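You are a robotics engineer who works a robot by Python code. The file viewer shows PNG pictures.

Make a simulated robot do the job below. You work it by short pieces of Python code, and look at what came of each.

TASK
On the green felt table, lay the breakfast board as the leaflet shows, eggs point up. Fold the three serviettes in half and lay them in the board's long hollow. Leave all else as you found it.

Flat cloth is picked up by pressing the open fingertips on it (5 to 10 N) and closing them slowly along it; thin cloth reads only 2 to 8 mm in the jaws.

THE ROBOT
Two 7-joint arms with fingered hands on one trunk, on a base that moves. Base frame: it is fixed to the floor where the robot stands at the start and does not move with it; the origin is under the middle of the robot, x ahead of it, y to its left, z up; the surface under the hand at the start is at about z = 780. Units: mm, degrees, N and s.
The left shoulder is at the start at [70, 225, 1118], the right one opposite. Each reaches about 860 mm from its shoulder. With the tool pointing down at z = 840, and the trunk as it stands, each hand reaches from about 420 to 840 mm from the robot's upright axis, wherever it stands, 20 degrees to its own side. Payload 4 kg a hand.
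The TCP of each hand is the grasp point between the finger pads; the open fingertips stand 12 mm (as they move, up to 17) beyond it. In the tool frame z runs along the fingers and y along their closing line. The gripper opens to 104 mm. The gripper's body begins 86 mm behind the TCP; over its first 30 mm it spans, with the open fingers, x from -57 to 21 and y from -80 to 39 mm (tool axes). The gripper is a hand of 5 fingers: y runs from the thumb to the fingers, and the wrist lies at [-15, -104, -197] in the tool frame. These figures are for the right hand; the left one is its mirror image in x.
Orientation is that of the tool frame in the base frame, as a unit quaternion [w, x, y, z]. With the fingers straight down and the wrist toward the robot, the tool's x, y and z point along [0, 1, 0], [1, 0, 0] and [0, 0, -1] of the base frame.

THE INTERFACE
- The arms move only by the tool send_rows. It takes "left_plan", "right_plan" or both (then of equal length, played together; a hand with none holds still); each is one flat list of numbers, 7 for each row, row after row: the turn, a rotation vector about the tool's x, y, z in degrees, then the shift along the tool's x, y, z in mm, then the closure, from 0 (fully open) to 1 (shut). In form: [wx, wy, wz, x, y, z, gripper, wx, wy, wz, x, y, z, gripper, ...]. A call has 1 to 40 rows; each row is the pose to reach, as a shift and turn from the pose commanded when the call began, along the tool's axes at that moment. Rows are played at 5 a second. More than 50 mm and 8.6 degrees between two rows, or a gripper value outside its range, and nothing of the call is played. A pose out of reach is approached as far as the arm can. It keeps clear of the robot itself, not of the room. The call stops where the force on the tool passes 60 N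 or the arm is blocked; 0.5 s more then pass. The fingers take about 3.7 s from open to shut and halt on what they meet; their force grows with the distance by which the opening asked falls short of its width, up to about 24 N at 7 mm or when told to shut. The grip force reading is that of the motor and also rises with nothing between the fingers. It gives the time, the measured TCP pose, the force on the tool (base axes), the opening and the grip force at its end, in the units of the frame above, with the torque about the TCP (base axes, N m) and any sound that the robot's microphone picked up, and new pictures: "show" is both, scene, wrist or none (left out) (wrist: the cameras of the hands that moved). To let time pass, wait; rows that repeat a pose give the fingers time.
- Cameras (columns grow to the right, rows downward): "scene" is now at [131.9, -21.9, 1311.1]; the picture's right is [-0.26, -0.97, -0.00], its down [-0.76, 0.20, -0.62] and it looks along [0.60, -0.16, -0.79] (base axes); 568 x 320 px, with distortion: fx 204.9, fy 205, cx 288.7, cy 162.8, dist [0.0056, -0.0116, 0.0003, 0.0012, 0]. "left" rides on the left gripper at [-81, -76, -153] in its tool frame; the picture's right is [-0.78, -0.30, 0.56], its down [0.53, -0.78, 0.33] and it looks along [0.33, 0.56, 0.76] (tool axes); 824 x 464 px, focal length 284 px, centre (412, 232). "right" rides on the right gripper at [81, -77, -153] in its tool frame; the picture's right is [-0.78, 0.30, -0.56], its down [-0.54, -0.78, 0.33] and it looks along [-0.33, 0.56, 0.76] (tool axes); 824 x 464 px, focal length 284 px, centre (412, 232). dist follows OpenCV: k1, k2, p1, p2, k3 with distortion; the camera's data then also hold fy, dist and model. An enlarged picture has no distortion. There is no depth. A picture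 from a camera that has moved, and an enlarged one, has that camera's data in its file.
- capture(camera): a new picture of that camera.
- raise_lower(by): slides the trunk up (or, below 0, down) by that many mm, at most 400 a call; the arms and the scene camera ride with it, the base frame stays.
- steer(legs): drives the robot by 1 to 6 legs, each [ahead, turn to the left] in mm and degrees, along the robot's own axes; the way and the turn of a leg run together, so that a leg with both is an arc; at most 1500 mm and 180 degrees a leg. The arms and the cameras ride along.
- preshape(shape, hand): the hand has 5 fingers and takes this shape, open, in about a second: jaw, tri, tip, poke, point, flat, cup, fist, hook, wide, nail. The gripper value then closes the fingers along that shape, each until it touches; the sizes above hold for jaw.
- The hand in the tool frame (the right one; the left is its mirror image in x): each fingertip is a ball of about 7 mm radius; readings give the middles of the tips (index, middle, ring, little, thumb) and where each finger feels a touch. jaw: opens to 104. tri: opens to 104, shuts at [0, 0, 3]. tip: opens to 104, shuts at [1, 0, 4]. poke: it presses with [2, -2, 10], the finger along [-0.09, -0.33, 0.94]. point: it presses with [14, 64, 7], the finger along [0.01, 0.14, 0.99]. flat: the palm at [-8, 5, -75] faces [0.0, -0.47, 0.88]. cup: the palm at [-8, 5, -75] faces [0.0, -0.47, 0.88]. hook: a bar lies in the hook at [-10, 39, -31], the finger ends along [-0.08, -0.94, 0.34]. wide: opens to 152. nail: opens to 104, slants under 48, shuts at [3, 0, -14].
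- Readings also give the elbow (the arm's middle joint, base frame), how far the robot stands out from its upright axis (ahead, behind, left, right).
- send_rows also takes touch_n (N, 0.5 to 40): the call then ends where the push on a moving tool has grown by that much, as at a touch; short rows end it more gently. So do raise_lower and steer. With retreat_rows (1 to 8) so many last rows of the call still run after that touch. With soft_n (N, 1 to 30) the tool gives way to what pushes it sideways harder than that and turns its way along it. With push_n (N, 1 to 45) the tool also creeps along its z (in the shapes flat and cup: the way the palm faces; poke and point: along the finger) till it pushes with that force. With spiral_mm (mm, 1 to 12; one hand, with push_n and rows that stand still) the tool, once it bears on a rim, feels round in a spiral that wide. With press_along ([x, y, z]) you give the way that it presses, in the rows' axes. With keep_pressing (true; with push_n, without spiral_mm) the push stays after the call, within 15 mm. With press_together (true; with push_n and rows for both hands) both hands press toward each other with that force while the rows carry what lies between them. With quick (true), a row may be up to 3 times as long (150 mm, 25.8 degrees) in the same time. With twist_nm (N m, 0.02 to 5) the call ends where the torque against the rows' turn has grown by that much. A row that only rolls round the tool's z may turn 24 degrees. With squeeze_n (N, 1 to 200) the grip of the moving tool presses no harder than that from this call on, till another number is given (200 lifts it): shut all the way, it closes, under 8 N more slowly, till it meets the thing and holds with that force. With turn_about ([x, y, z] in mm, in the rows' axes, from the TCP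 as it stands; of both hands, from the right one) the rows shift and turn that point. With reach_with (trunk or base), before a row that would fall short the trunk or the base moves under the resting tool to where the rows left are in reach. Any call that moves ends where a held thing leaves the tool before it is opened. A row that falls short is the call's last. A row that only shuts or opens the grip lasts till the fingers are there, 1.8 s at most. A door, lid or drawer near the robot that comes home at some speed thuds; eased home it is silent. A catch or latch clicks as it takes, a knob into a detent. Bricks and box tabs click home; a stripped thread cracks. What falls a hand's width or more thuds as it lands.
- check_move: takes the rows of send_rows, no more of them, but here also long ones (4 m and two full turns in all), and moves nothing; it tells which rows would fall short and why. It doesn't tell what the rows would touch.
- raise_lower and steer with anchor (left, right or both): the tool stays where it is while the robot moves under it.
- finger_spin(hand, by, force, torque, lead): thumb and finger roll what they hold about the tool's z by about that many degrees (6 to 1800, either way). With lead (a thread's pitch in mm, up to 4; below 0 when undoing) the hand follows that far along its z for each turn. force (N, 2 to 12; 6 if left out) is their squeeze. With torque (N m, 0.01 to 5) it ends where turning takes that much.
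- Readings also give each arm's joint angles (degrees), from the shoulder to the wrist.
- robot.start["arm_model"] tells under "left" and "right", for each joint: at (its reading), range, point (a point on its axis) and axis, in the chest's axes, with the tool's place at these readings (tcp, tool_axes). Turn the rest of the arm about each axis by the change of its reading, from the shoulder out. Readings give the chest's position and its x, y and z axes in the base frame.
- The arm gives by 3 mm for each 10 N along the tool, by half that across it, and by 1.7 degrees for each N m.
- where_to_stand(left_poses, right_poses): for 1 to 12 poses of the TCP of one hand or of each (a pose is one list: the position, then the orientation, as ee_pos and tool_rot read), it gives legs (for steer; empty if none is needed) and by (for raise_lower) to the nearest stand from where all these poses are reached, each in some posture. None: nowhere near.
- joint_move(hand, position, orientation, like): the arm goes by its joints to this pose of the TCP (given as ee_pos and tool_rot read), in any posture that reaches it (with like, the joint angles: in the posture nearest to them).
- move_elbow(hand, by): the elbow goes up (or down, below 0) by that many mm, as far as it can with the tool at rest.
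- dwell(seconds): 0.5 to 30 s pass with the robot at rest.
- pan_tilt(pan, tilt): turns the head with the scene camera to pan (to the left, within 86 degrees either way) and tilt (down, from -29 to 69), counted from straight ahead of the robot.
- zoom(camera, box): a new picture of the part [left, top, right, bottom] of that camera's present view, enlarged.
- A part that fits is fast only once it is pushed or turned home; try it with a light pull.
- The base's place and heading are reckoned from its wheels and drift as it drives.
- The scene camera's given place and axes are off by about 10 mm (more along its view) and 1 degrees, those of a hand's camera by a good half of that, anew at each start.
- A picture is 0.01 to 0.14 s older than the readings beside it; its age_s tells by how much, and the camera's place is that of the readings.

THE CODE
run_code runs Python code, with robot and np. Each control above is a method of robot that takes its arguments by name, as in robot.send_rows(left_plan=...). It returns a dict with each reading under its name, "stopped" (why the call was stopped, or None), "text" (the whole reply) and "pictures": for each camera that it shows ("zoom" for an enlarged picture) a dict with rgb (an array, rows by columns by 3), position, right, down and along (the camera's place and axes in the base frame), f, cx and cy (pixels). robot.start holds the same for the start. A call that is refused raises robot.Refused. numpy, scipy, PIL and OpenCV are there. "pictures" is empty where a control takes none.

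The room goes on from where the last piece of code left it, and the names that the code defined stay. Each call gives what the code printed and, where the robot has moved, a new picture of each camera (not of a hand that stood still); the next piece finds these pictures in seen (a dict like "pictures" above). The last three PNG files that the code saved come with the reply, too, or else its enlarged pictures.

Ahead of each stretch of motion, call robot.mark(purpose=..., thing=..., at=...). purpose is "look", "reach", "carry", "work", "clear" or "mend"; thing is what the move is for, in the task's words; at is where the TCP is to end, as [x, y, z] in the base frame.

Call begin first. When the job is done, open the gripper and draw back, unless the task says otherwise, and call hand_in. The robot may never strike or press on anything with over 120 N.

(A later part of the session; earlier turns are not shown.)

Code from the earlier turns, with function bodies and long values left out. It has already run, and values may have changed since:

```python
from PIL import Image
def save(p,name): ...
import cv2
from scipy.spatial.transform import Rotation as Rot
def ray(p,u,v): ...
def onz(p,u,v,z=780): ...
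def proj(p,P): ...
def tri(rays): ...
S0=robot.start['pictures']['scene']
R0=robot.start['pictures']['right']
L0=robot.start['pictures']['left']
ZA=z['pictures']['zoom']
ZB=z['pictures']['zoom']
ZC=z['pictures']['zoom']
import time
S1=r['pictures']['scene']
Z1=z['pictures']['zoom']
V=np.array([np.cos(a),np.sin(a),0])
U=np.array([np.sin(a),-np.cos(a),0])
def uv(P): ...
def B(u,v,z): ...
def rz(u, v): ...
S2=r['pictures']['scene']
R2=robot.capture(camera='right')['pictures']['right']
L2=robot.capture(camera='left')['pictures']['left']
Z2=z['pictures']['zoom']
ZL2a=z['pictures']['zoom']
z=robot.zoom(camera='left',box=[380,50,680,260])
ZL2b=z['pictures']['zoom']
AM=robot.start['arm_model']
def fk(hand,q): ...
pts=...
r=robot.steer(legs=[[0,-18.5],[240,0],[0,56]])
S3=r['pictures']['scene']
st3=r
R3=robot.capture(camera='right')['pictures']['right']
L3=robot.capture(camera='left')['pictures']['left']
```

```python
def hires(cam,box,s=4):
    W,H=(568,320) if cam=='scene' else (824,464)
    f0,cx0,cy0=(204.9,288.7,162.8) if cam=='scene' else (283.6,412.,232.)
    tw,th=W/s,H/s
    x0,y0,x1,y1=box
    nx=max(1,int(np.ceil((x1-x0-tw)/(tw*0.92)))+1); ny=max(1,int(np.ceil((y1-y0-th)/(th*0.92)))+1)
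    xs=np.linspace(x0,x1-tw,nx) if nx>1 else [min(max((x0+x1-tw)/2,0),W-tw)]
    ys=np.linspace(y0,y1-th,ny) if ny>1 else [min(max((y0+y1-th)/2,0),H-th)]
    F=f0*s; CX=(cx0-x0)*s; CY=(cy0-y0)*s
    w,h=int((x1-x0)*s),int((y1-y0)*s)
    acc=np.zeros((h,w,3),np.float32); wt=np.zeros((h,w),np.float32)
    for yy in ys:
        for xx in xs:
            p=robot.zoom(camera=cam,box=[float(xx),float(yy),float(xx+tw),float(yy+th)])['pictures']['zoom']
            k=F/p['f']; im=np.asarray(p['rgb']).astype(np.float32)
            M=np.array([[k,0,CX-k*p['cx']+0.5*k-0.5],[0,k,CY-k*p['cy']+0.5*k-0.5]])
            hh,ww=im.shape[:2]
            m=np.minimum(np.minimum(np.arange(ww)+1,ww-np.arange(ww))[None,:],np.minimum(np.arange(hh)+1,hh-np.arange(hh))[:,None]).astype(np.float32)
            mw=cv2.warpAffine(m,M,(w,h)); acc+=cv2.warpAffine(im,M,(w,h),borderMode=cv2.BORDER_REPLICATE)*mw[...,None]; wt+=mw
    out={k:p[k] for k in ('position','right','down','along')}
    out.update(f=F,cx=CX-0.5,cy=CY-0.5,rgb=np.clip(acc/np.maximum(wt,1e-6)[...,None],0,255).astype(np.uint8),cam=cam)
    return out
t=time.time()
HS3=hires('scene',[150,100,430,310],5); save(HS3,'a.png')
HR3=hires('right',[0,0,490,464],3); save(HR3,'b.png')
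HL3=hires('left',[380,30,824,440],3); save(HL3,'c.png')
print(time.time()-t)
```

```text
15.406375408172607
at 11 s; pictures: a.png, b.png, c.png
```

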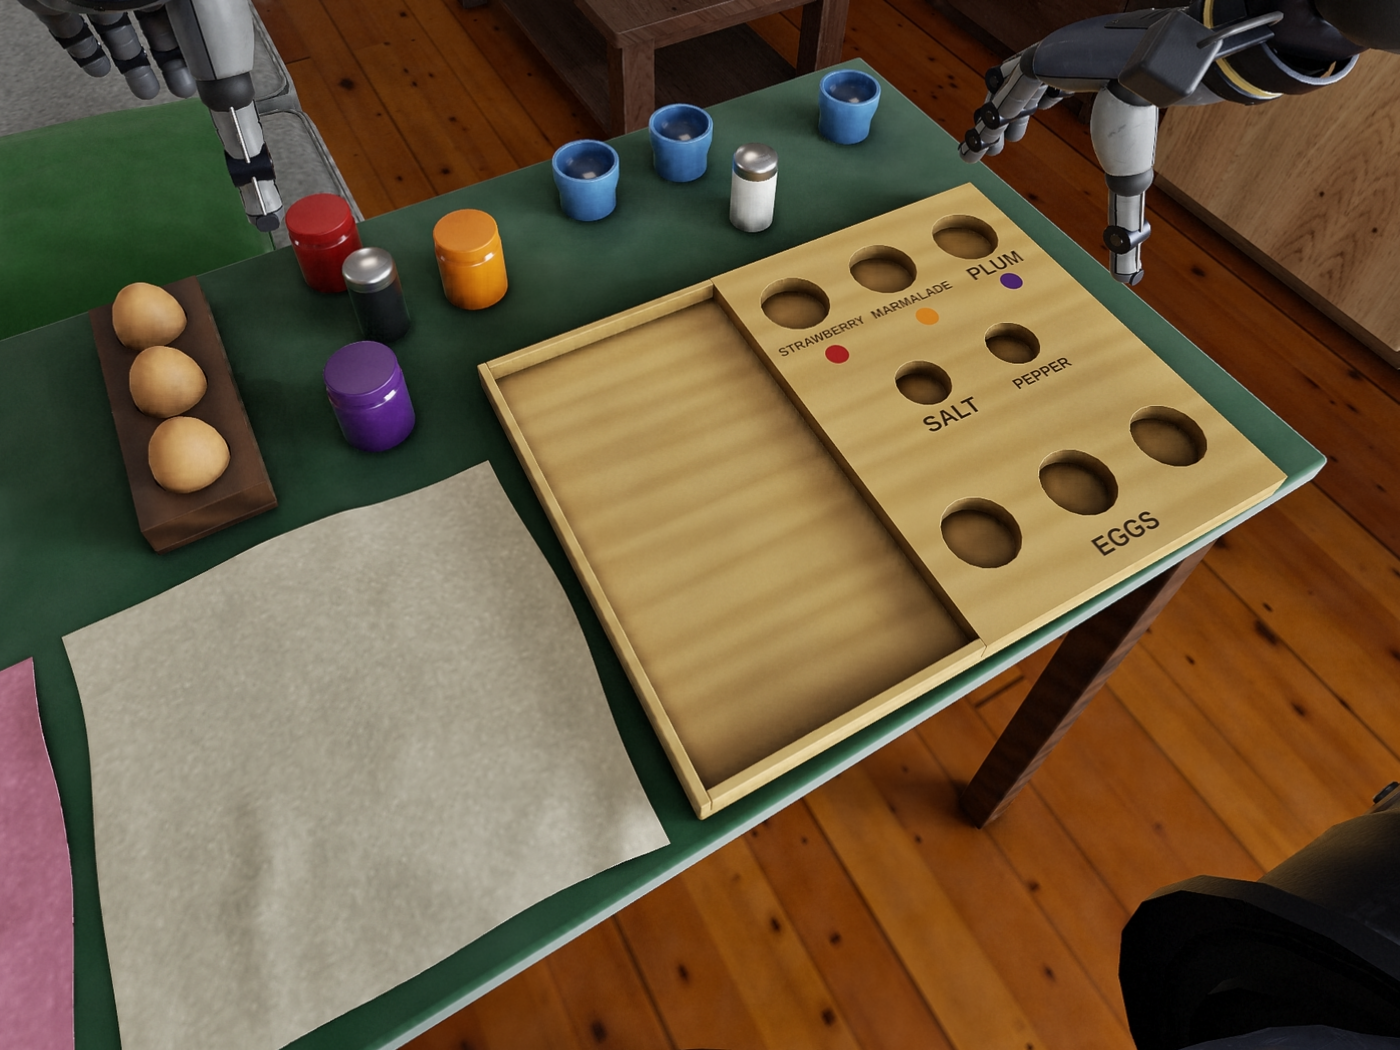

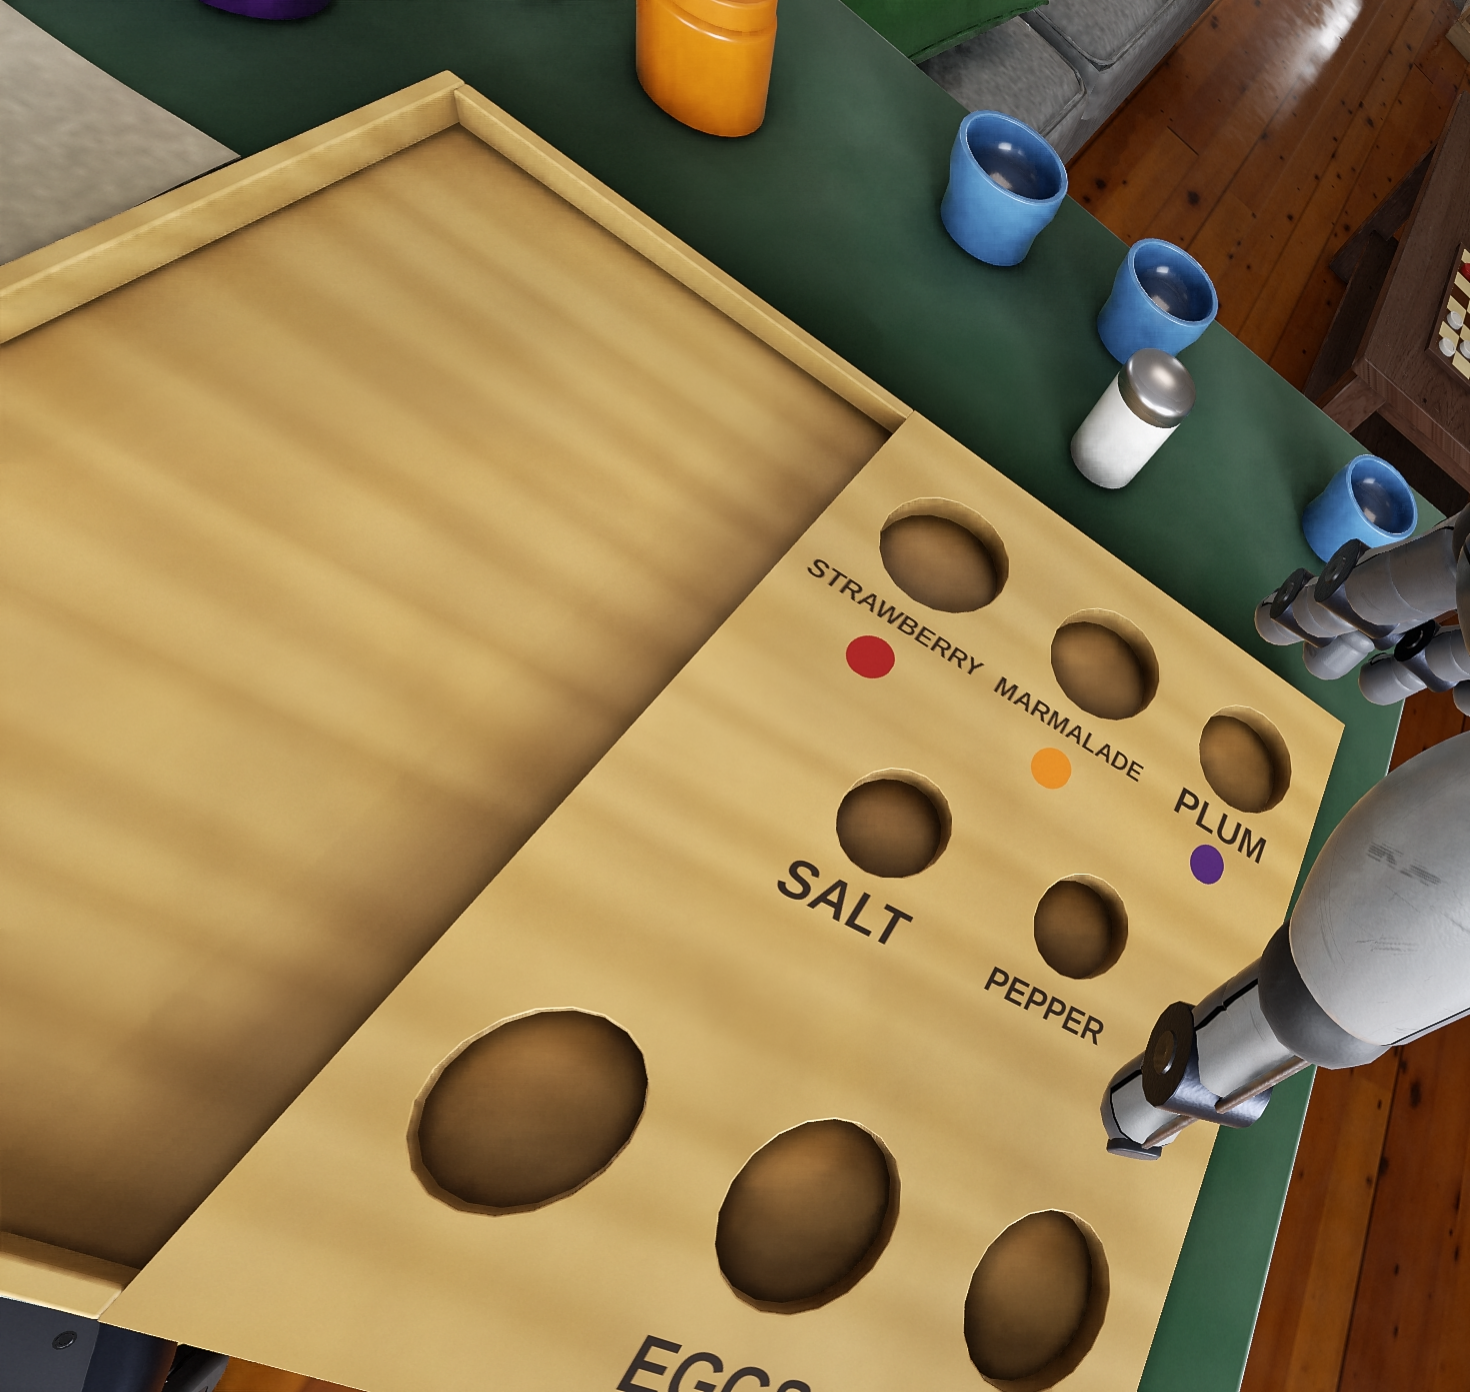

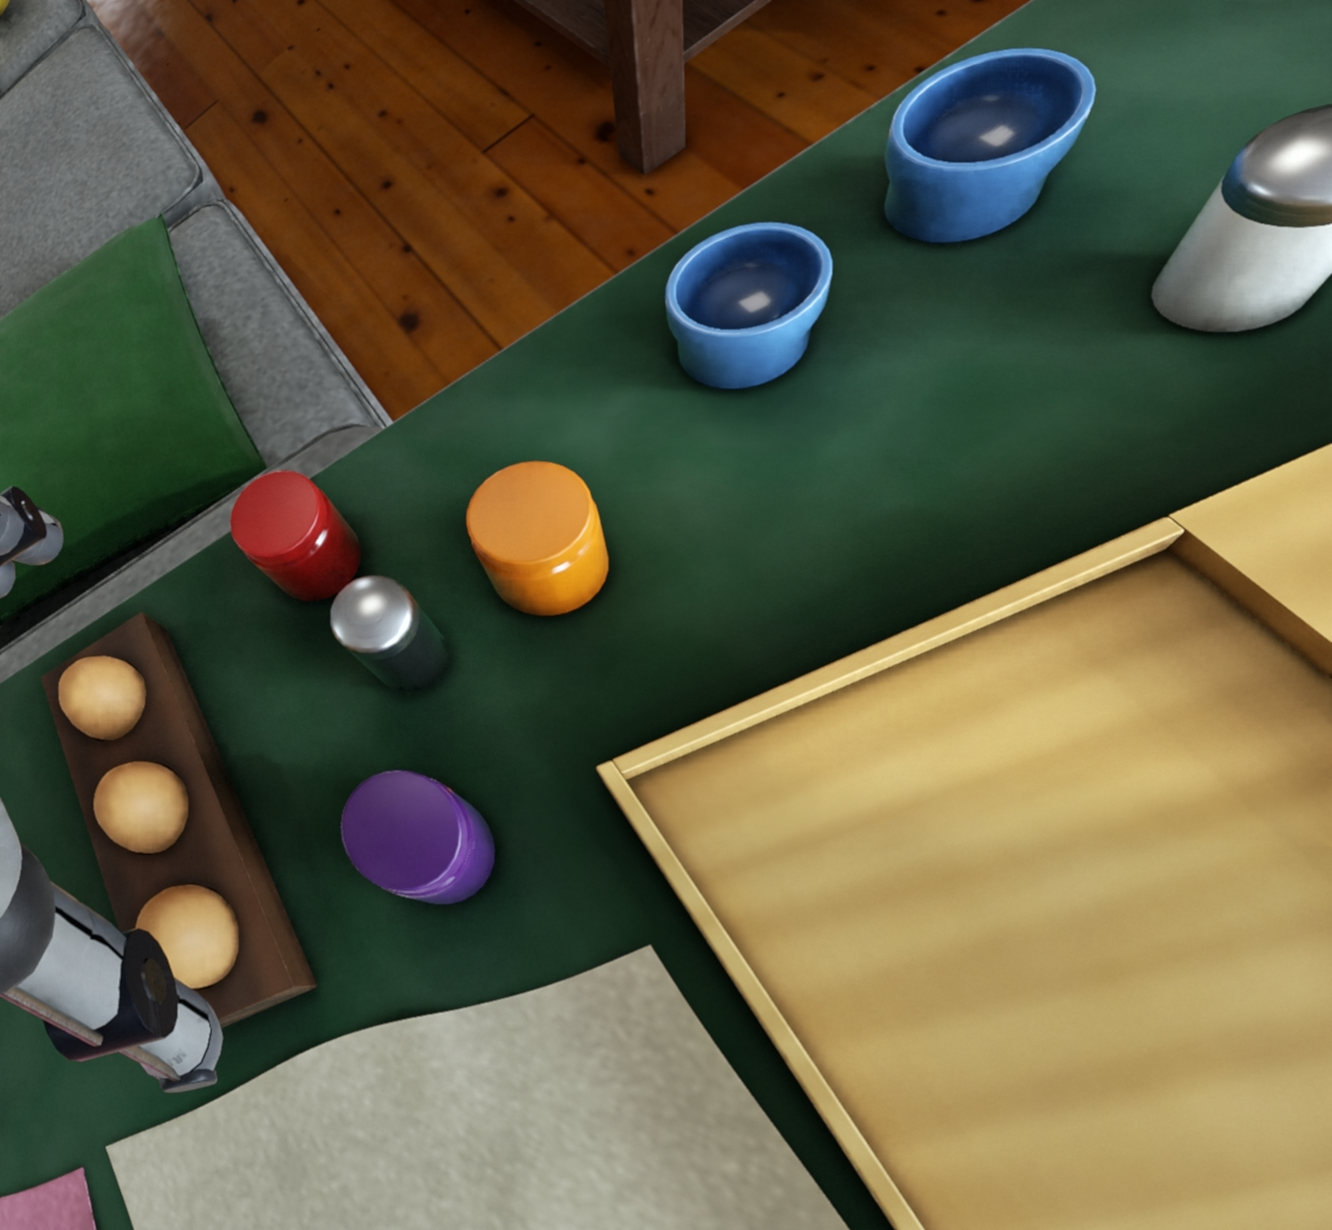

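```python
from scipy.optimize import least_squares
def q2R(q): return Rot.from_quat([q[1],q[2],q[3],q[0]]).as_matrix()
def R2q(R): 
    q=Rot.from_matrix(R).as_quat(); return [float(q[3]),float(q[0]),float(q[1]),float(q[2])]
for p,c,s in [(S0,'scene',0),(S1,'scene',0),(ZA,'scene',0),(ZB,'scene',0),(Z1,'scene',0),(R0,'right',0),(L0,'left',0),(ZC,'left',0),(S2,'scene',2),(Z2,'scene',2),(R2,'right',2),(L2,'left',2),(ZL2a,'left',2),(ZL2b,'left',2),(S3,'scene',3),(R3,'right',3),(L3,'left',3),(HS3,'scene',3),(HR3,'right',3),(HL3,'left',3)]:
    p['cam']=c;p['stand']=s
for p in (S0,S1,ZA,ZB,Z1,R0,L0,ZC,S2,Z2,R2,L2,ZL2a,ZL2b,S3,R3,L3):
    if not p.get('fixed'): p['cx']-=0.5;p['cy']-=0.5;p['fixed']=True
CAL={'scene':np.zeros(6),'left':np.zeros(6),'right':np.zeros(6)}
STD={0:np.zeros(3),2:np.zeros(3),3:np.zeros(3)}
def cor(p,cal=None,std=None):
    cal=CAL if cal is None else cal; std=STD if std is None else std
    c=cal[p['cam']]; A=np.array([p['right'],p['down'],p['along']]).T
    u_,_,vt=np.linalg.svd(A); A=u_@vt
    pos=np.array(p['position'])+A@c[:3]; A=A@Rot.from_rotvec(np.radians(c[3:])).as_matrix()
    s=std.get(p.get('stand',3),np.zeros(3)); Rz=Rot.from_euler('z',s[2],degrees=True).as_matrix()
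    pos=Rz@pos+np.array([s[0],s[1],0]); A=Rz@A
    o=dict(p); o.update(position=pos,right=A[:,0],down=A[:,1],along=A[:,2]); return o
OBS=[] # (view,name,u,v,sigma px)
def add(view,sig,**k):
    for n,(u,v) in k.items(): OBS.append((view,n,u,v,sig))
add(HS3,1.5,bBL=(478,366),bBM=(712,280),bBR=(969,182),bFM=(987,646),bFR=(1287,478),bFL=(702,808),dr=(837,354),do=(927,316),dp=(1011,281),wBR=(489,461),wBL=(62,637),pBR=(32,658),wFR=(670,844))
add(HR3,1.5,bBL=(447,70),bBM=(914,409),bBR=(1344,724),bFM=(98,1318),dr=(870,657),do=(1051,768),dp=(1207,864))
add(HL3,1.5,bBL=(597,768),bBM=(1169,516),wBR=(651,945),wBL=(106,1146),pBR=(83,1167))
add(R0,0.8,wBL=(248,76),wBR=(389,221),wFR=(227,398),pBR=(235,67),dr=(497,356),do=(529,389),dp=(560,421),bFL=(248,410))
add(L0,0.8,wBL=(628,228),pBR=(615,236))
add(ZL2b,1.5,dr=(228,294),do=(272,207),dp=(315,122),bBR=(236,78),bFR=(672,69),bBM=(118,315),bFM=(499,445))
add(Z1,1.2,dr=(309,154),do=(334,140),dp=(357,126),bBR=(337,101),bFR=(447,161),bBL=(192,178),wBL=(76,280),wBR=(204,206),wFR=(295,285),pBR=(69,287))
add(Z2,1.2,do=(349,169),dp=(375,145),bFR=(493,162),bBL=(154,271))
FIX=[] # (view, P, u,v,sigma)
def tips(st,h): return np.array(st[h+'_ee_pos'])+np.array(st[h+'_fingertips'])@q2R(st[h+'_tool_rot']).T
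for v,h in ((HS3,'left'),(HS3,'right'),(HR3,'right'),(HL3,'left')): print(h,[proj(v,P).round() for P in tips(st3,h)])
GROUP={'b':['bBL','bBM','bBR','bFM','bFR','bFL','dr','do','dp'],'t':['wBR','wBL','pBR','wFR']}
PTS={}
ZS={'b':798.,'t':781.}
def ba(verbose=True,zt=(781,4)):
    names=sorted({o[1] for o in OBS}); stands=[s for s in STD if s!=3]
    for n in names:
        if n not in PTS:
            o=[o for o in OBS if o[1]==n][0]; PTS[n]=onz(cor(o[0]),o[2],o[3],790)
    def un(x):
        cal={c:x[6*i:6*i+6] for i,c in enumerate(('scene','left','right'))}; k=18
        std={3:np.zeros(3)}
        for s in stands: std[s]=x[k:k+3];k+=3
        zs={'b':x[k],'t':x[k+1]};k+=2
        return cal,std,zs,{n:x[k+3*i:k+3*i+3] for i,n in enumerate(names)}
    def res(x):
        cal,std,zs,P=un(x); r=[]; cache={}
        def cv_(v):
            if id(v) not in cache: cache[id(v)]=cor(v,cal,std)
            return cache[id(v)]
        for v,n,u,w,s in OBS: r+=list((proj(cv_(v),P[n])-[u,w])/s)
        for v,Q,u,w,s in FIX: r+=list((proj(cv_(v),Q)-[u,w])/s)
        r+=list(cal['scene']/[7,7,12,.7,.7,.7])+list(cal['left']/[4,4,6,.4,.4,.4])+list(cal['right']/[4,4,6,.4,.4,.4])
        for s in stands: r+=list(std[s]/[25,25,1.5])
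        for g,ns in GROUP.items():
            for n in ns:
                if n in P: r.append((P[n][2]-zs[g])/(0.3 if g=='b' else 1.))
        r.append((zs['t']-zt[0])/zt[1])
        return np.array(r)
    x0=np.concatenate([CAL['scene'],CAL['left'],CAL['right']]+[STD[s] for s in stands]+[[ZS['b'],ZS['t']]]+[PTS[n] for n in names])
    sol=least_squares(res,x0,loss='soft_l1',f_scale=2.)
    cal,std,zs,P=un(sol.x); CAL.update(cal);STD.update(std);ZS.update(zs);PTS.update(P)
    cov=np.linalg.inv(sol.jac.T@sol.jac); sd=np.sqrt(np.diag(cov)); c2,s2,z2,P2=un(sd)
    if verbose:
        r=res(sol.x); print('cost',sol.cost,'n',len(r))
        for c in cal: print(c,np.round(cal[c],2).tolist(),'sd',np.round(c2[c],2).tolist())
        print(std,zs,z2)
        for i,o in enumerate(OBS):
            if np.abs(r[2*i:2*i+2]).max()>2: print('  res',o[0]['cam'],o[0]['stand'],o[1],r[2*i:2*i+2])
        k=2*len(OBS); print('fix',r[k:k+2*len(FIX)])
    return P2
P2=ba()
for n in PTS: print(n,uv(PTS[n]),P2[n])
```

```text
left [array([224.,  52.]), array([189.,  61.]), array([151.,  63.]), array([105.,  41.]), array([268., 185.])]
right [array([980., 121.]), array([1002.,  113.]), array([1023.,   98.]), array([1052.,   69.]), array([1134.,  235.])]
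right [array([1283.,  645.]), array([1332.,  683.]), array([1387.,  709.]), array([1474.,  724.]), array([1136., 1139.])]
left [array([ 49., 554.]), array([ -0., 588.]), array([-58., 614.]), array([-147.,  628.]), array([ 184., 1046.])]
cost 20.7949918137986 n 150
scene [-6.43, -10.99, -1.72, 0.41, 0.74, -0.87] sd [2.89, 3.07, 2.82, 0.17, 0.24, 0.21]
left [-0.27, 2.81, 2.72, -0.43, 0.21, -0.39] sd [2.68, 3.1, 2.75, 0.22, 0.24, 0.24]
right [0.79, 1.57, -1.4, -0.66, -0.49, 0.46] sd [3.03, 2.56, 2.76, 0.3, 0.24, 0.22]
{3: array([0., 0., 0.]), 0: array([-4.9,  1.2, -0.1]), 2: array([-2. ,  1.2,  0.2])} {'b': np.float64(801.0559870905471), 't': np.float64(780.2590286422363)} {'b': np.float64(3.201828623189405), 't': np.float64(3.1993629862661614)}
  res left 2 bBM [-2.2 -0.1]
fix []
bBL [325.8 703.7 801.1] [3.4 2.7 3.2]
bBM [500.6 702.4 801. ] [3.4 3.2 3.2]
bBR [735.8 700.6 801.1] [3.9 4.6 3.2]
bFL [321.9 395.3 801. ] [2.1 2.  3.2]
bFM [497.9 392.4 801. ] [2.2 2.6 3.2]
bFR [731.5 389.9 801.1] [3.  4.  3.2]
do [617.3 600.5 801.1] [3.1 3.5 3.2]
dp [692.7 599.8 801.1] [3.3 4.  3.2]
dr [542.1 601.1 801.1] [3.  3.1 3.2]
pBR [ 42.8 640.  780.4] [3.4 2.5 3.3]
wBL [ 57.9 645.  780.4] [3.4 2.4 3.3]
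wBR [308.1 645.  780.1] [3.  2.4 3.3]
wFR [304.5 392.7 780.1] [2.  2.  3.3]
at 11 s; pictures: none, as the robot has not moved
```

```python
from scipy.ndimage import map_coordinates,gaussian_filter
def projN(p,P):
    q=np.asarray(P,float)-np.array(p['position']); x,y,w=q@p['right'],q@p['down'],q@p['along']; x=x/w;y=y/w
    if p.get('dist') is not None:
        k1,k2,p1,p2,k3=p['dist']; r2=x*x+y*y; c=1+k1*r2+k2*r2*r2
        x,y=x*c+2*p1*x*y+p2*(r2+2*x*x), y*c+p1*(r2+2*y*y)+2*p2*x*y
    return np.stack([p['cx']+p['f']*x,p['cy']+p.get('fy',p['f'])*y],-1)
TH=np.linspace(0,2*np.pi,72,endpoint=False)
def circ(c,r,th=TH): return np.array(c)+r*np.stack([np.cos(th),np.sin(th),0*th],-1)
def edgepts(v,c,r,w):
    p=cor(v); im=v.setdefault('_sm',gaussian_filter(np.asarray(v['rgb']).astype(np.float32),(0.8,0.8,0)))
    ds=np.arange(-w,w+1e-6,0.1)
    Q=np.stack([projN(p,circ(c,r+d)) for d in ds],1)
    I=np.stack([map_coordinates(im[...,k],[Q[...,1],Q[...,0]],order=1,mode='nearest') for k in range(3)],-1)
    step=np.linalg.norm(np.gradient(Q,axis=1),axis=-1)
    G=np.linalg.norm(np.gradient(I,axis=1),axis=-1)/step
    j=np.argmax(G*np.exp(-0.5*(ds/(w*0.9))**2),1); i=np.arange(len(TH))
    E=Q[i,j]; ok=(G[i,j]>2.5)&(E[:,0]>2)&(E[:,1]>2)&(E[:,0]<im.shape[1]-2)&(E[:,1]<im.shape[0]-2)
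    return E[ok]
def backN(p,E,z):
    if p.get('dist') is not None: return np.array([onz(p,u,v,z) for u,v in E])
    d=np.array(p['along'])+((E[:,0]-p['cx'])/p['f'])[:,None]*p['right']+((E[:,1]-p['cy'])/p['f'])[:,None]*p['down']
    return p['position']+d*((z-p['position'][2])/d[:,2])[:,None]
def fitc(views,c,r,fixz=False,fixr=False,ws=(3,2,1.2)):
    c=np.array(c,float)
    for w in ws:
        Es=[(cor(v),edgepts(v,c,r,w)) for v in views]
        def res(x):
            z=c[2] if fixz else x[2]; rr=r if fixr else x[3]
            return np.concatenate([np.linalg.norm(backN(p,E,z)[:,:2]-x[:2],axis=1)-rr for p,E in Es if len(E)]+[[(x[2]-c[2])*1e-3,(x[3]-r)*1e-3]])
        s=least_squares(res,[*c,r],loss='cauchy',f_scale=0.3); c=np.array([s.x[0],s.x[1],c[2] if fixz else s.x[2]]); r=r if fixr else s.x[3]
    return c,r,float(np.median(np.abs(s.fun)))
def draw(v,items,name=None,crop=None,scale=1):
    p=cor(v); im=np.ascontiguousarray(np.asarray(v['rgb']).astype(np.uint8)).copy()
    if scale!=1: im=cv2.resize(im,None,fx=scale,fy=scale,interpolation=cv2.INTER_CUBIC)
    for it in items:
        Q=(projN(p,it)+0.5)*scale-0.5
        for q in Q.reshape(-1,2):
            if np.all(np.abs(q)<1e4): cv2.circle(im,(int(round(q[0]*16)),int(round(q[1]*16))),14,(0,255,0),-1,cv2.LINE_AA,4)
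    if crop: im=im[int(crop[1]*scale):int(crop[3]*scale),int(crop[0]*scale):int(crop[2]*scale)]
    if name: Image.fromarray(im).save(name)
    return im
def ball(v,c,r):
    p=cor(v); d=np.array(c)-p['position']; d/=np.linalg.norm(d); a=np.cross(d,[0.3,0.2,1]);a/=np.linalg.norm(a);b=np.cross(d,a); th=TH[::3]
    return np.array(c)+r*(np.cos(th)[:,None]*a+np.sin(th)[:,None]*b)
HOLE={}
for n,px,r0 in [('red',(795,303),24),('ora',(883,269),24),('pur',(965,236),24),('salt',(923,383),19),('pep',(1012,343),19),('e1',(981,533),24),('e2',(1078,482),24),('e3',(1168,436),24)]:
    c,r,e=fitc([HS3,HR3],onz(cor(HS3),*px,ZS['b']),r0,fixz=True); HOLE[n]=(c,r); print(n,uv(c),round(r,2),round(e,2))
OBJ={}
for n,s,l,rr,r0 in [('red',(319,215),(275,515),None,20),('ora',(466,231),(530,512),None,20),('pur',(361,367),(402,831),None,20),('pep',(368,266),(375,615),None,15),('salt',(755,160),None,(1162,388),15),('c1',(585,159),(749,278),(1012,159),24),('c2',(681,122),(993,109),(1172,281),24),('c3',(850,87),None,(1382,495),24)]:
    vs=[(v,p) for v,p in ((HS3,s),(HL3,l),(HR3,rr)) if p]
    P,e=tri([ray(cor(v),*p) for v,p in vs]); c,r,e2=fitc([v for v,p in vs],P,r0); OBJ[n]=(c,r); print(n,uv(P),np.round(e,1),uv(c),round(r,2),round(e2,2))
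its=[circ(c,r) for c,r in list(HOLE.values())+list(OBJ.values())]
for v,nm in ((HS3,'a.png'),(HR3,'b.png'),(HL3,'c.png')):
    draw(v,its+[ball(v,P,7) for h in (('left','right') if v is HS3 else (v['cam'],)) for P in tips(st3,h)],nm)
```

```text
red [542.4 654.3 801.1] 24.37 0.18
ora [617.6 653.5 801.1] 24.4 0.12
pur [692.7 652.7 801.1] 24.37 0.11
salt [579.  554.6 801.1] 18.44 0.14
pep [654.1 553.9 801.1] 18.44 0.1
e1 [540.1 448.9 801.1] 23.35 0.22
e2 [615.5 448.1 801.1] 23.39 0.2
e3 [690.5 447.4 801.1] 23.35 0.18
red [270.4 853.7 838. ] [0. 0.] [270.  854.9 838.2] 21.82 0.12
ora [356.  791.8 837. ] [0.4 0.4] [355.1 792.3 838.4] 21.53 0.15
pur [256.8 704.3 839. ] [0.5 0.5] [256.  705.9 838.2] 21.41 0.12
pep [286.4 784.4 841.3] [1.1 1.1] [285.7 786.  841.1] 16.6 0.13
salt [575.3 767.6 835. ] [0.2 0.2] [574.  764.7 838. ] 15.38 0.23
c1 [466.9 837.3 824.7] [1.5 0.4 1.5] [468.  838.2 825.5] 23.73 0.22
c2 [553.2 844.  825.7] [1.  0.6 0.5] [553.8 844.6 826.5] 23.8 0.31
c3 [702.5 823.6 824.9] [0.1 0.1] [702.2 825.9 824.1] 23.68 0.13
at 11 s; pictures: a.png, b.png, c.png
```

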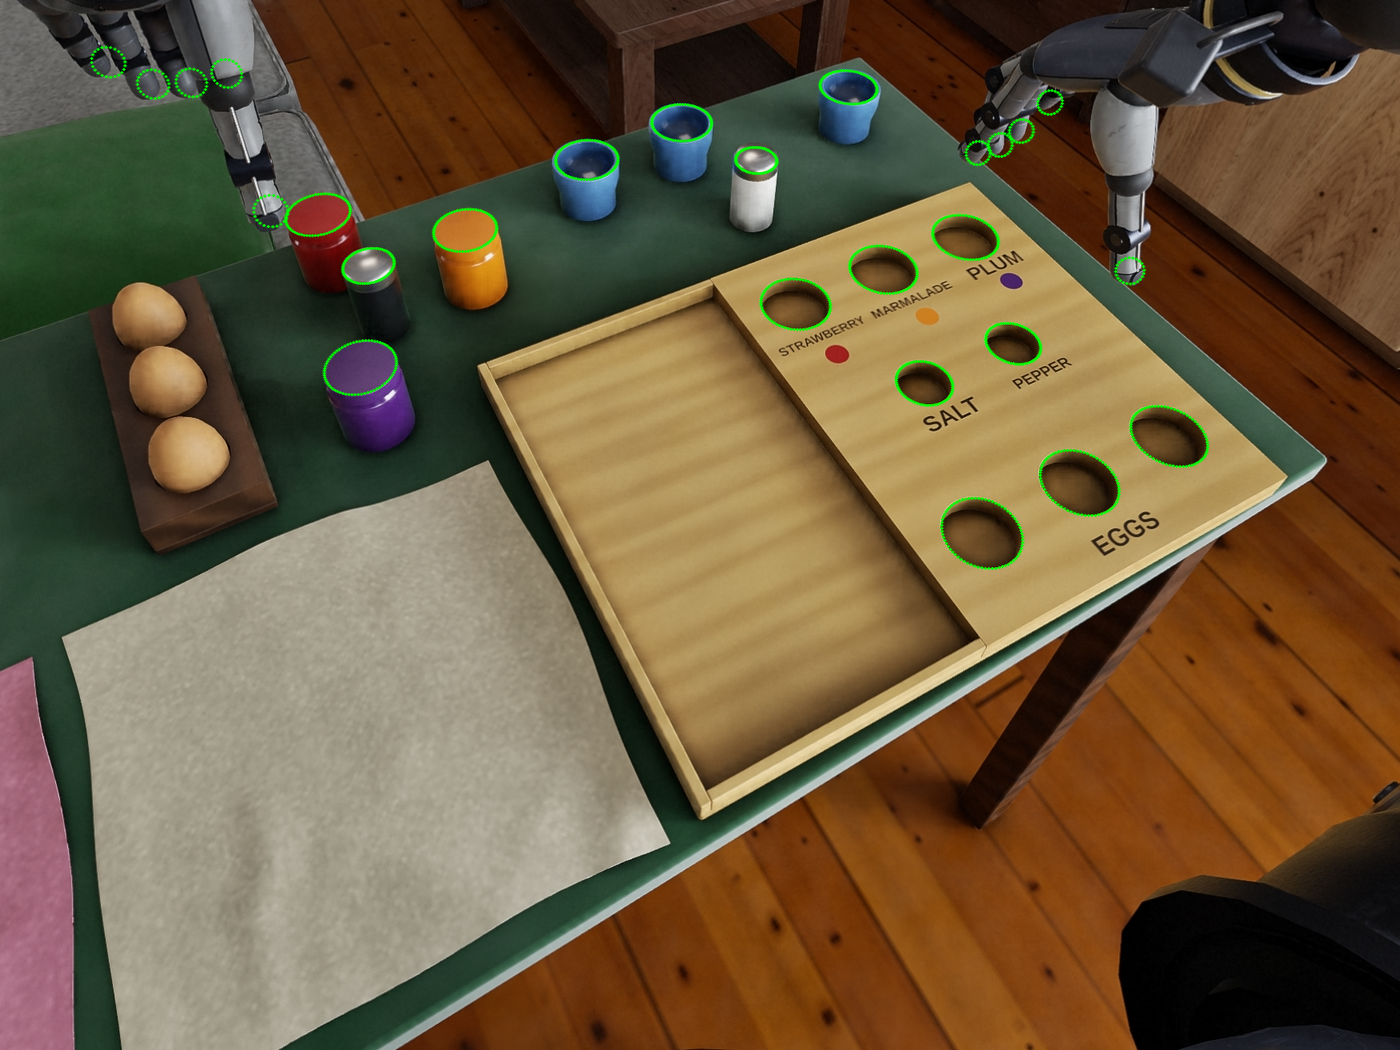

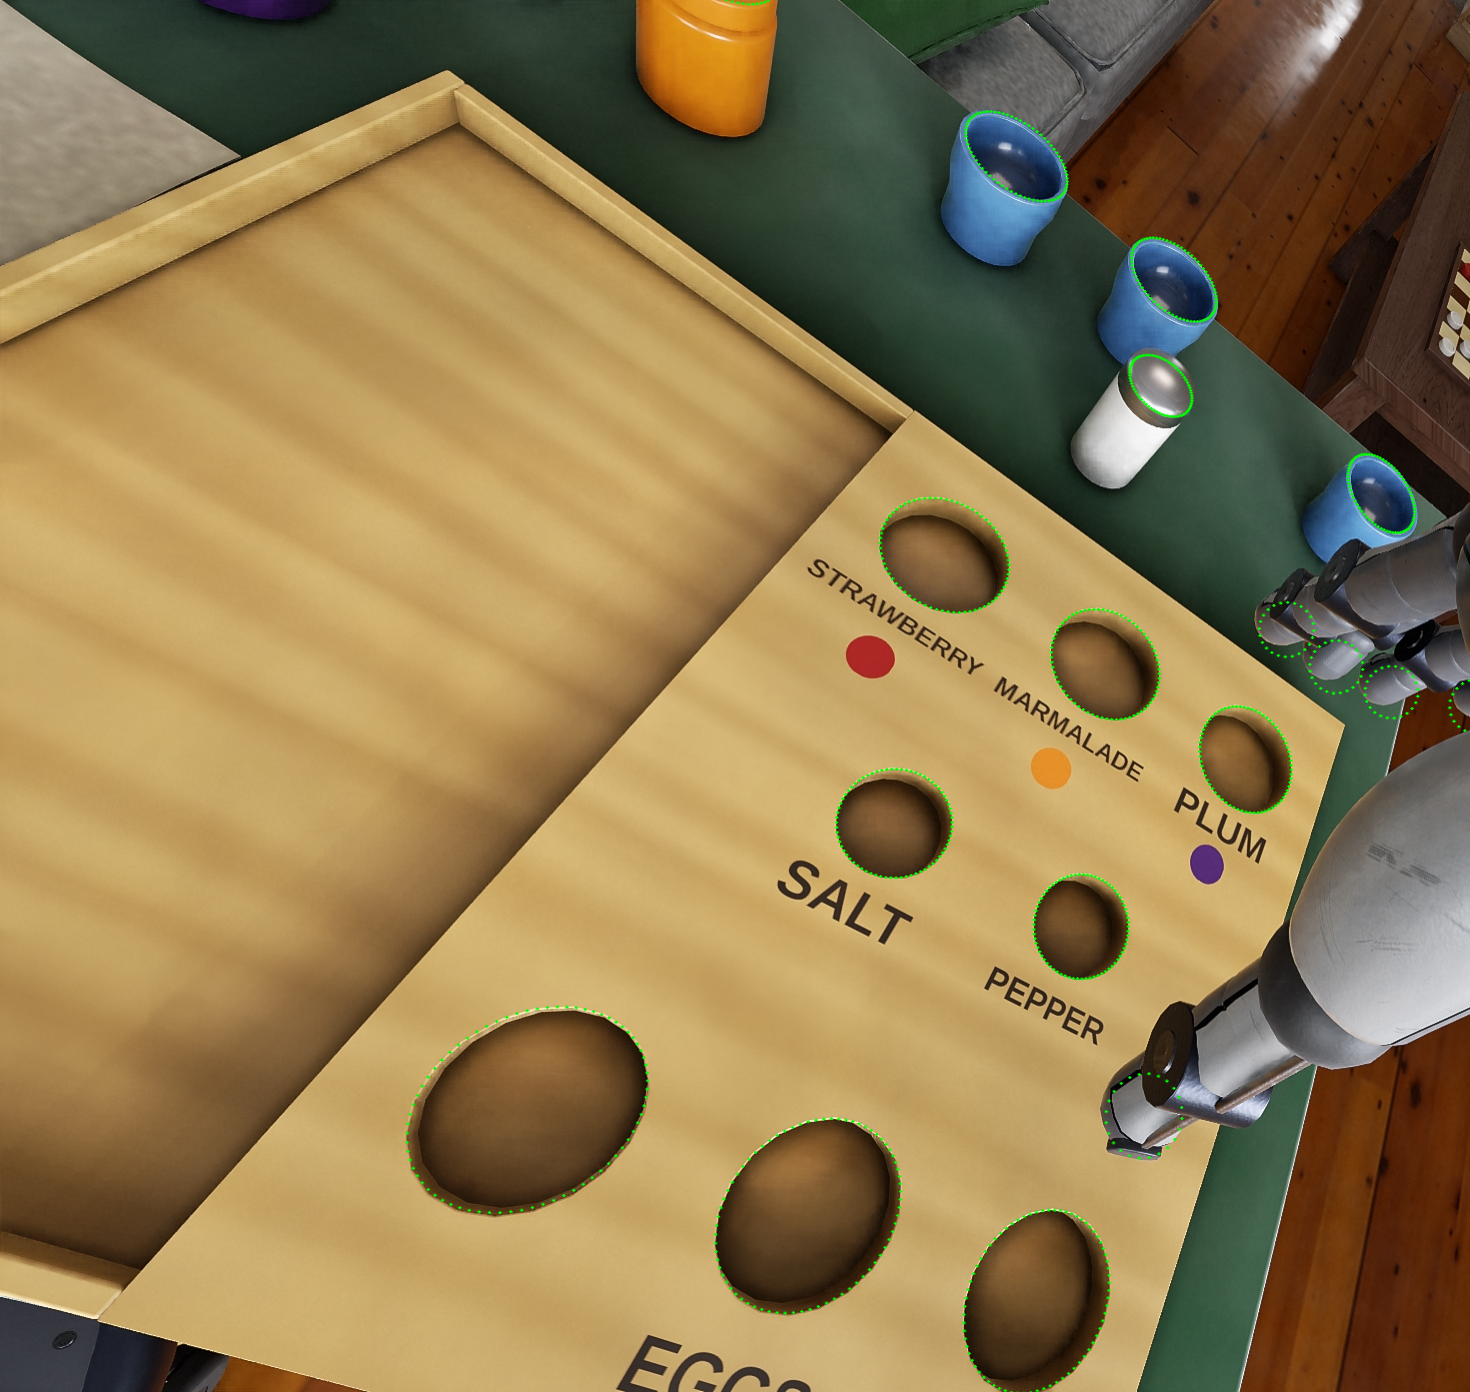

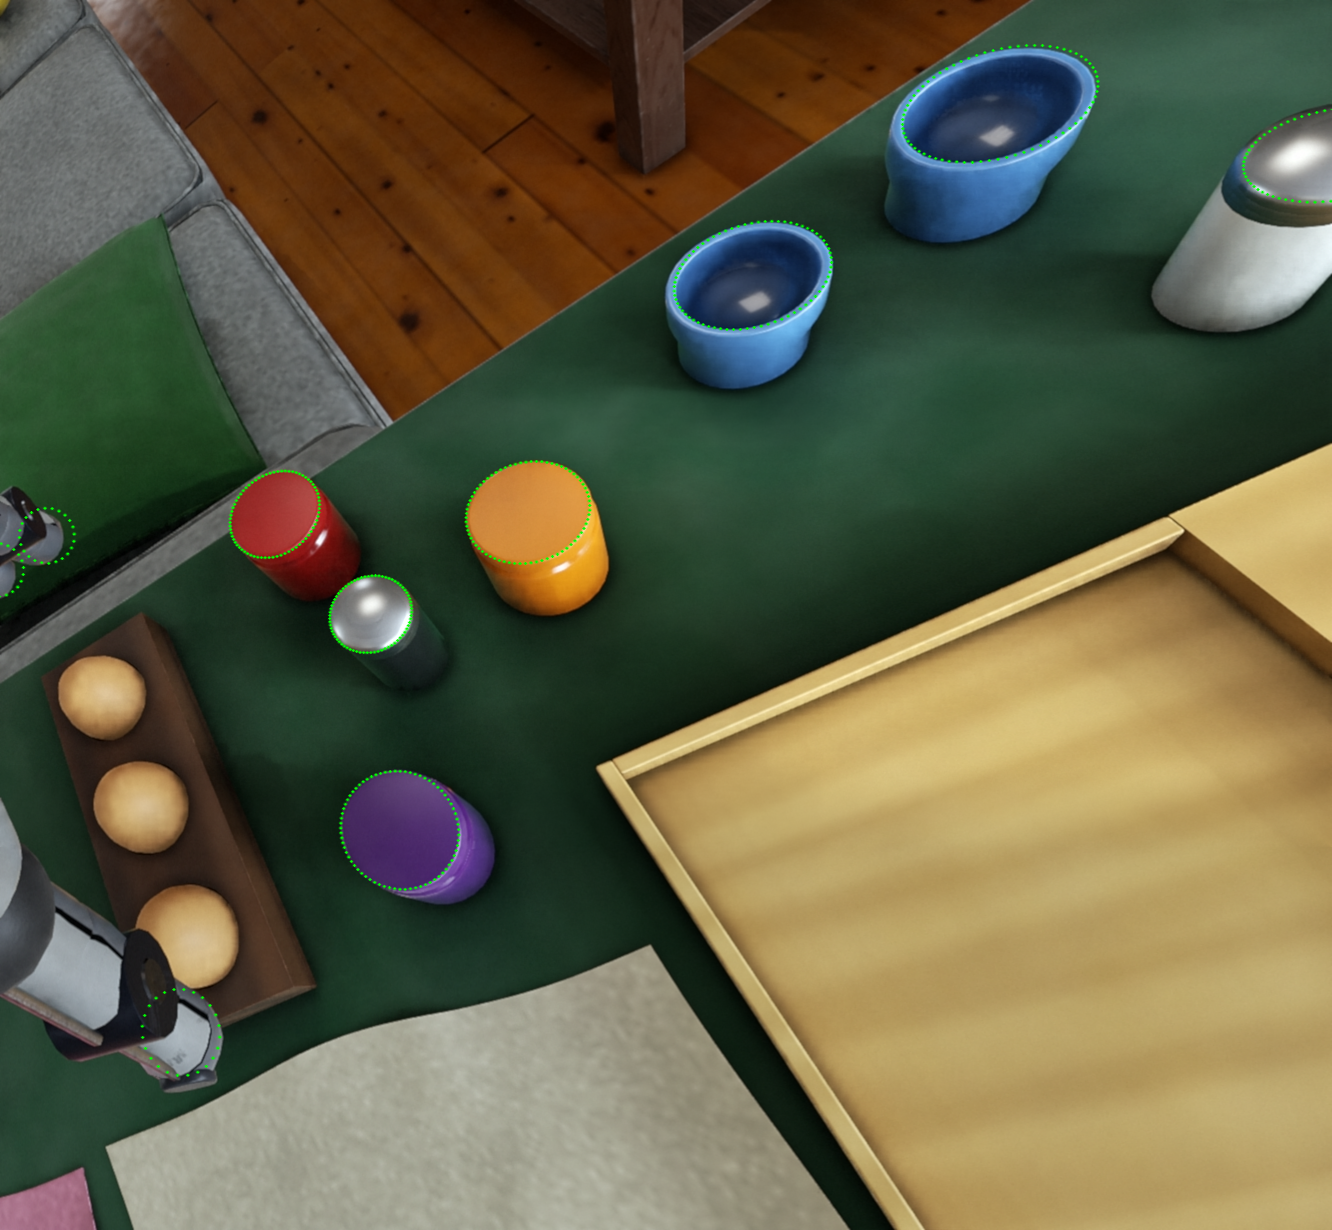

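```python
TR,TL=tips(st3,'right'),tips(st3,'left')
FIX[:]=[(HR3,TR[0],1280,620,6),(HR3,TR[1],1330,655,6),(HR3,TR[2],1385,680,6),(HR3,TR[4],1138,1118,8),(HL3,TL[0],39,540,6),(HL3,TL[4],186,1045,8),
 (HS3,TL[2],143,82,4),(HS3,TL[1],179,79,4),(HS3,TL[3],95,61,5),(HS3,TL[4],264,211,4),(HS3,TR[0],972,151,3),(HS3,TR[4],1127,270,3)]
P2=ba()
def refit():
    for n,(c,r) in list(HOLE.items()):
        c=np.array([c[0],c[1],ZS['b']]); c,r,e=fitc([HS3,HR3],c,r,fixz=True,ws=(4,2,1.2)); HOLE[n]=(c,r); print('hole',n,uv(c),round(r,2),round(e,2))
refit()
for n in ('red','ora','pur','pep'):
    c,r,e=fitc([HS3,HL3],*OBJ[n],ws=(3,2,1.2)); OBJ[n]=(c,r); print(n,uv(c),round(r,2),round(e,2))
ST={'r':st3}
GR={'left':0.,'right':0.}
def Ryaw(psi,tilt=0,roll=0):
    p=np.radians(psi); y=np.cos(p)*V-np.sin(p)*U; z=np.array([0,0,-1.]); R=np.array([np.cross(y,z),y,z]).T
    return R@Rot.from_euler('xy',[-tilt,roll],degrees=True).as_matrix()   # tilt>0: fingers point forward (along +y)
def pose(h): return np.array(ST['r'][h+'_ee_pos'],float),q2R(ST['r'][h+'_tool_rot'])
def W(p,R=None,g=None,blend=40,v=40): return dict(p=np.array(p,float),R=R,g=g,blend=blend,v=v)
def dense(h,wps,start=None):
    p0,R0_=pose(h) if start is None else start
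    X=[np.r_[p0,0,0,0,GR[h]]]; vs=[];bl=[0]
    for w in wps:
        rv=X[-1][3:6] if w['R'] is None else np.degrees(Rot.from_matrix(R0_.T@w['R']).as_rotvec())
        X.append(np.r_[w['p'],rv,X[-1][6] if w['g'] is None else w['g']]); vs.append(w['v']); bl.append(w['blend'])
    D=[X[0]];VV=[]; cur=X[0]
    for i in range(1,len(X)):
        if i<len(X)-1 and bl[i]>0:
            l1=max(np.linalg.norm((X[i]-X[i-1])[:3]),1e-6); l2=max(np.linalg.norm((X[i+1]-X[i])[:3]),1e-6)
            a_=X[i]+(X[i-1]-X[i])*min(bl[i]/l1,0.5); b_=X[i]+(X[i+1]-X[i])*min(bl[i]/l2,0.5)
            for t in np.linspace(0,1,41)[1:]: D.append(cur+(a_-cur)*t);VV.append(vs[i-1])
            for t in np.linspace(0,1,41)[1:]: D.append((1-t)**2*a_+2*t*(1-t)*X[i]+t*t*b_);VV.append(vs[i-1]*(1-t)+vs[i]*t)
            cur=b_
        else:
            for t in np.linspace(0,1,41)[1:]: D.append(cur+(X[i]-cur)*t);VV.append(vs[i-1])
            cur=X[i]
    D=np.array(D); d=np.diff(D,axis=0)
    ds=np.maximum.reduce([np.linalg.norm(d[:,:3],axis=1)/np.array(VV),np.linalg.norm(d[:,3:6],axis=1)/6.5,np.abs(d[:,6])/0.054])+1e-9
    return D,np.r_[0,np.cumsum(ds)],p0,R0_
def rows_of(D,s,p0,R0_,n,ease=2.5):
    t=np.linspace(0,n,400); e=min(ease,n/2); vel=np.minimum(1,np.minimum(t,n-t)/e); c=np.r_[0,np.cumsum((vel[1:]+vel[:-1])/2)]; c/=c[-1]
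    sk=np.interp(np.arange(1,n+1),t,c)*s[-1]
    Q=np.stack([np.interp(sk,s,D[:,k]) for k in range(7)],1)
    return np.c_[Q[:,3:6],(Q[:,:3]-p0)@R0_,np.clip(Q[:,6],0,1)]
def brief(r,hs=('right',)):
    for h in hs:
        R=q2R(r[h+'_tool_rot']); y=R[:,1]
        print(h,'uvz',uv(np.array(r[h+'_ee_pos'])),'yaw %.1f'%np.degrees(np.arctan2(-y@U,y@V)),'zax',np.round(uv(R[:,2]),3).tolist(),'F',uv(np.array(r[h+'_wrist_force'])),'w',r[h+'_gripper_width'],'gf',r[h+'_gripper_force'],'q',r[h+'_joint angles'],'elb',uv(np.array(r[h+'_elbow'],float)))
    print('t',r['time_s'],'stopped',r['stopped'],{k:v for k,v in r.items() if k not in robot.start and k!='text'})
def go(right=None,left=None,dry=False,hold=0,ease=2.5,**kw):
    pl={h:dense(h,w) for h,w in (('right',right),('left',left)) if w}
    n=max(2,int(np.ceil(max(v[1][-1] for v in pl.values())+ease)))
    args={}
    for h,v in pl.items():
        rw=rows_of(*v,n,ease); rw=np.vstack([rw]+[rw[-1:]]*hold); args[h+'_plan']=[round(float(x),3) for x in rw.ravel()]
    assert n+hold<=40,n
    c=robot.check_move(**args)
    if dry: print(n,c['text']); return c
    if not c['text'].lower().lstrip().startswith(OKTXT): print('CHECK:',c['text']); raise RuntimeError('check')
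    r=robot.send_rows(show='none',**args,**kw); ST['r']=r
    for h in pl: GR[h]=args[h+'_plan'][-1]
    brief(r,list(pl)); return r
robot.mark(purpose='reach',thing='plum jam jar',at=list(B(256,706,821)))
r=robot.preshape(shape='tri',hand='right'); ST['r']=r; print(r['right_fingertips'],r['right_gripper_width'])
c=go(right=[W(B(256,706,915),Ryaw(45),0.35)],left=[W(B(-130,500,1000),Ryaw(-60))],dry=True); print({k:v for k,v in c.items() if k!='text'})
```

```text
cost 26.800082125294615 n 174
scene [-5.02, -10.9, 0.23, 0.4, 0.83, -0.73] sd [2.26, 1.7, 1.19, 0.15, 0.19, 0.11]
left [0.52, 1.52, 4.03, -0.33, 0.53, -0.3] sd [1.36, 1.12, 1.34, 0.18, 0.21, 0.16]
right [2.24, 3.1, 0.82, -0.86, -0.52, 0.6] sd [1.08, 1.28, 1.42, 0.24, 0.19, 0.13]
{3: array([0., 0., 0.]), 0: array([-4.6,  1.6, -0.1]), 2: array([-0.7,  1.8,  0.2])} {'b': np.float64(798.7420069109929), 't': np.float64(777.8587150903033)} {'b': np.float64(1.8069328830597668), 't': np.float64(1.9444059396014863)}
  res left 2 bBM [-2.4 -0.4]
fix [ 0.2 -0.1  0.2  0.4  0.4  0.4 -0.3 -1.1 -0.1  0.3 -1.7 -0.2  0.6  0.4
  1.2  0.8  1.   0.1 -0.2 -0.1  0.7  0.  -0.2 -0.4]
hole red [545.6 654.4 798.7] 24.4 0.12
hole ora [620.8 653.4 798.7] 24.43 0.15
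hole pur [696.1 652.3 798.7] 24.39 0.11
hole salt [581.9 554.5 798.7] 18.47 0.12
hole pep [657.1 553.5 798.7] 18.44 0.11
hole e1 [542.6 448.7 798.7] 23.4 0.24
hole e2 [618.  447.7 798.7] 23.45 0.22
hole e3 [693.2 446.8 798.7] 23.35 0.17
red [273.2 856.2 836.4] 21.93 0.12
ora [358.1 793.5 836.2] 21.56 0.14
pur [258.4 707.3 835.7] 21.56 0.11
pep [288.6 787.3 839.1] 16.68 0.12
[[10.1, 57.6, 3.3], [-9.4, 58.9, 3.5], [-25.0, -7.5, -52.9], [-37.3, -9.4, -56.2], [0.5, -58.5, 2.6]] 102.0
14 left hand would fall short: row 11, 12, 13, 14 (row 11: joint 7 at its end (1 is at the shoulder); short by 37.0 mm and 5.0 degrees; another posture of the arm reaches the last pose; with reach_with the robot looks for a place from which the rows are in reach)
right hand would fall short: row 14 (row 14: joint 1, 2 at its end (1 is at the shoulder); short by 5.0 mm and 0.0 degrees; another posture of the arm reaches the last pose; with reach_with the robot looks for a place from which the rows are in reach)
left fingertips at the last pose, as now bent (base frame): [[526.0, -61.0, 997.0], [543.0, -58.0, 996.0], [559.0, -54.0, 1000.0], [573.0, -47.0, 1019.0], [501.0, 54.0, 998.0]]
right fingertips at the last pose, as now bent (base frame): [[661.0, -393.0, 912.0], [671.0, -408.0, 911.0], [622.0, -455.0, 968.0], [626.0, -465.0, 970.0], [565.0, -459.0, 913.0]]
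{'stopped': None, 'left hand would fall short': 'row 11, 12, 13, 14 (row 11: joint 7 at its end (1 is at the shoulder); short by 37.0 mm and 5.0 degrees; another posture of the arm reaches the last pose; with reach_with the robot looks for a place from which the rows are in reach)', 'right hand would fall short': 'row 14 (row 14: joint 1, 2 at its end (1 is at the shoulder); short by 5.0 mm and 0.0 degrees; another posture of the arm reaches the last pose; with reach_with the robot looks for a place from which the rows are in reach)', 'left fingertips at the last pose, as now bent (base frame)': [[526.0, -61.0, 997.0], [543.0, -58.0, 996.0], [559.0, -54.0, 1000.0], [573.0, -47.0, 1019.0], [501.0, 54.0, 998.0]], 'right fingertips at the last pose, as now bent (base frame)': [[661.0, -393.0, 912.0], [671.0, -408.0, 911.0], [622.0, -455.0, 968.0], [626.0, -465.0, 970.0], [565.0, -459.0, 913.0]], 'pictures': {}}
at 12 s; pictures: scene
```

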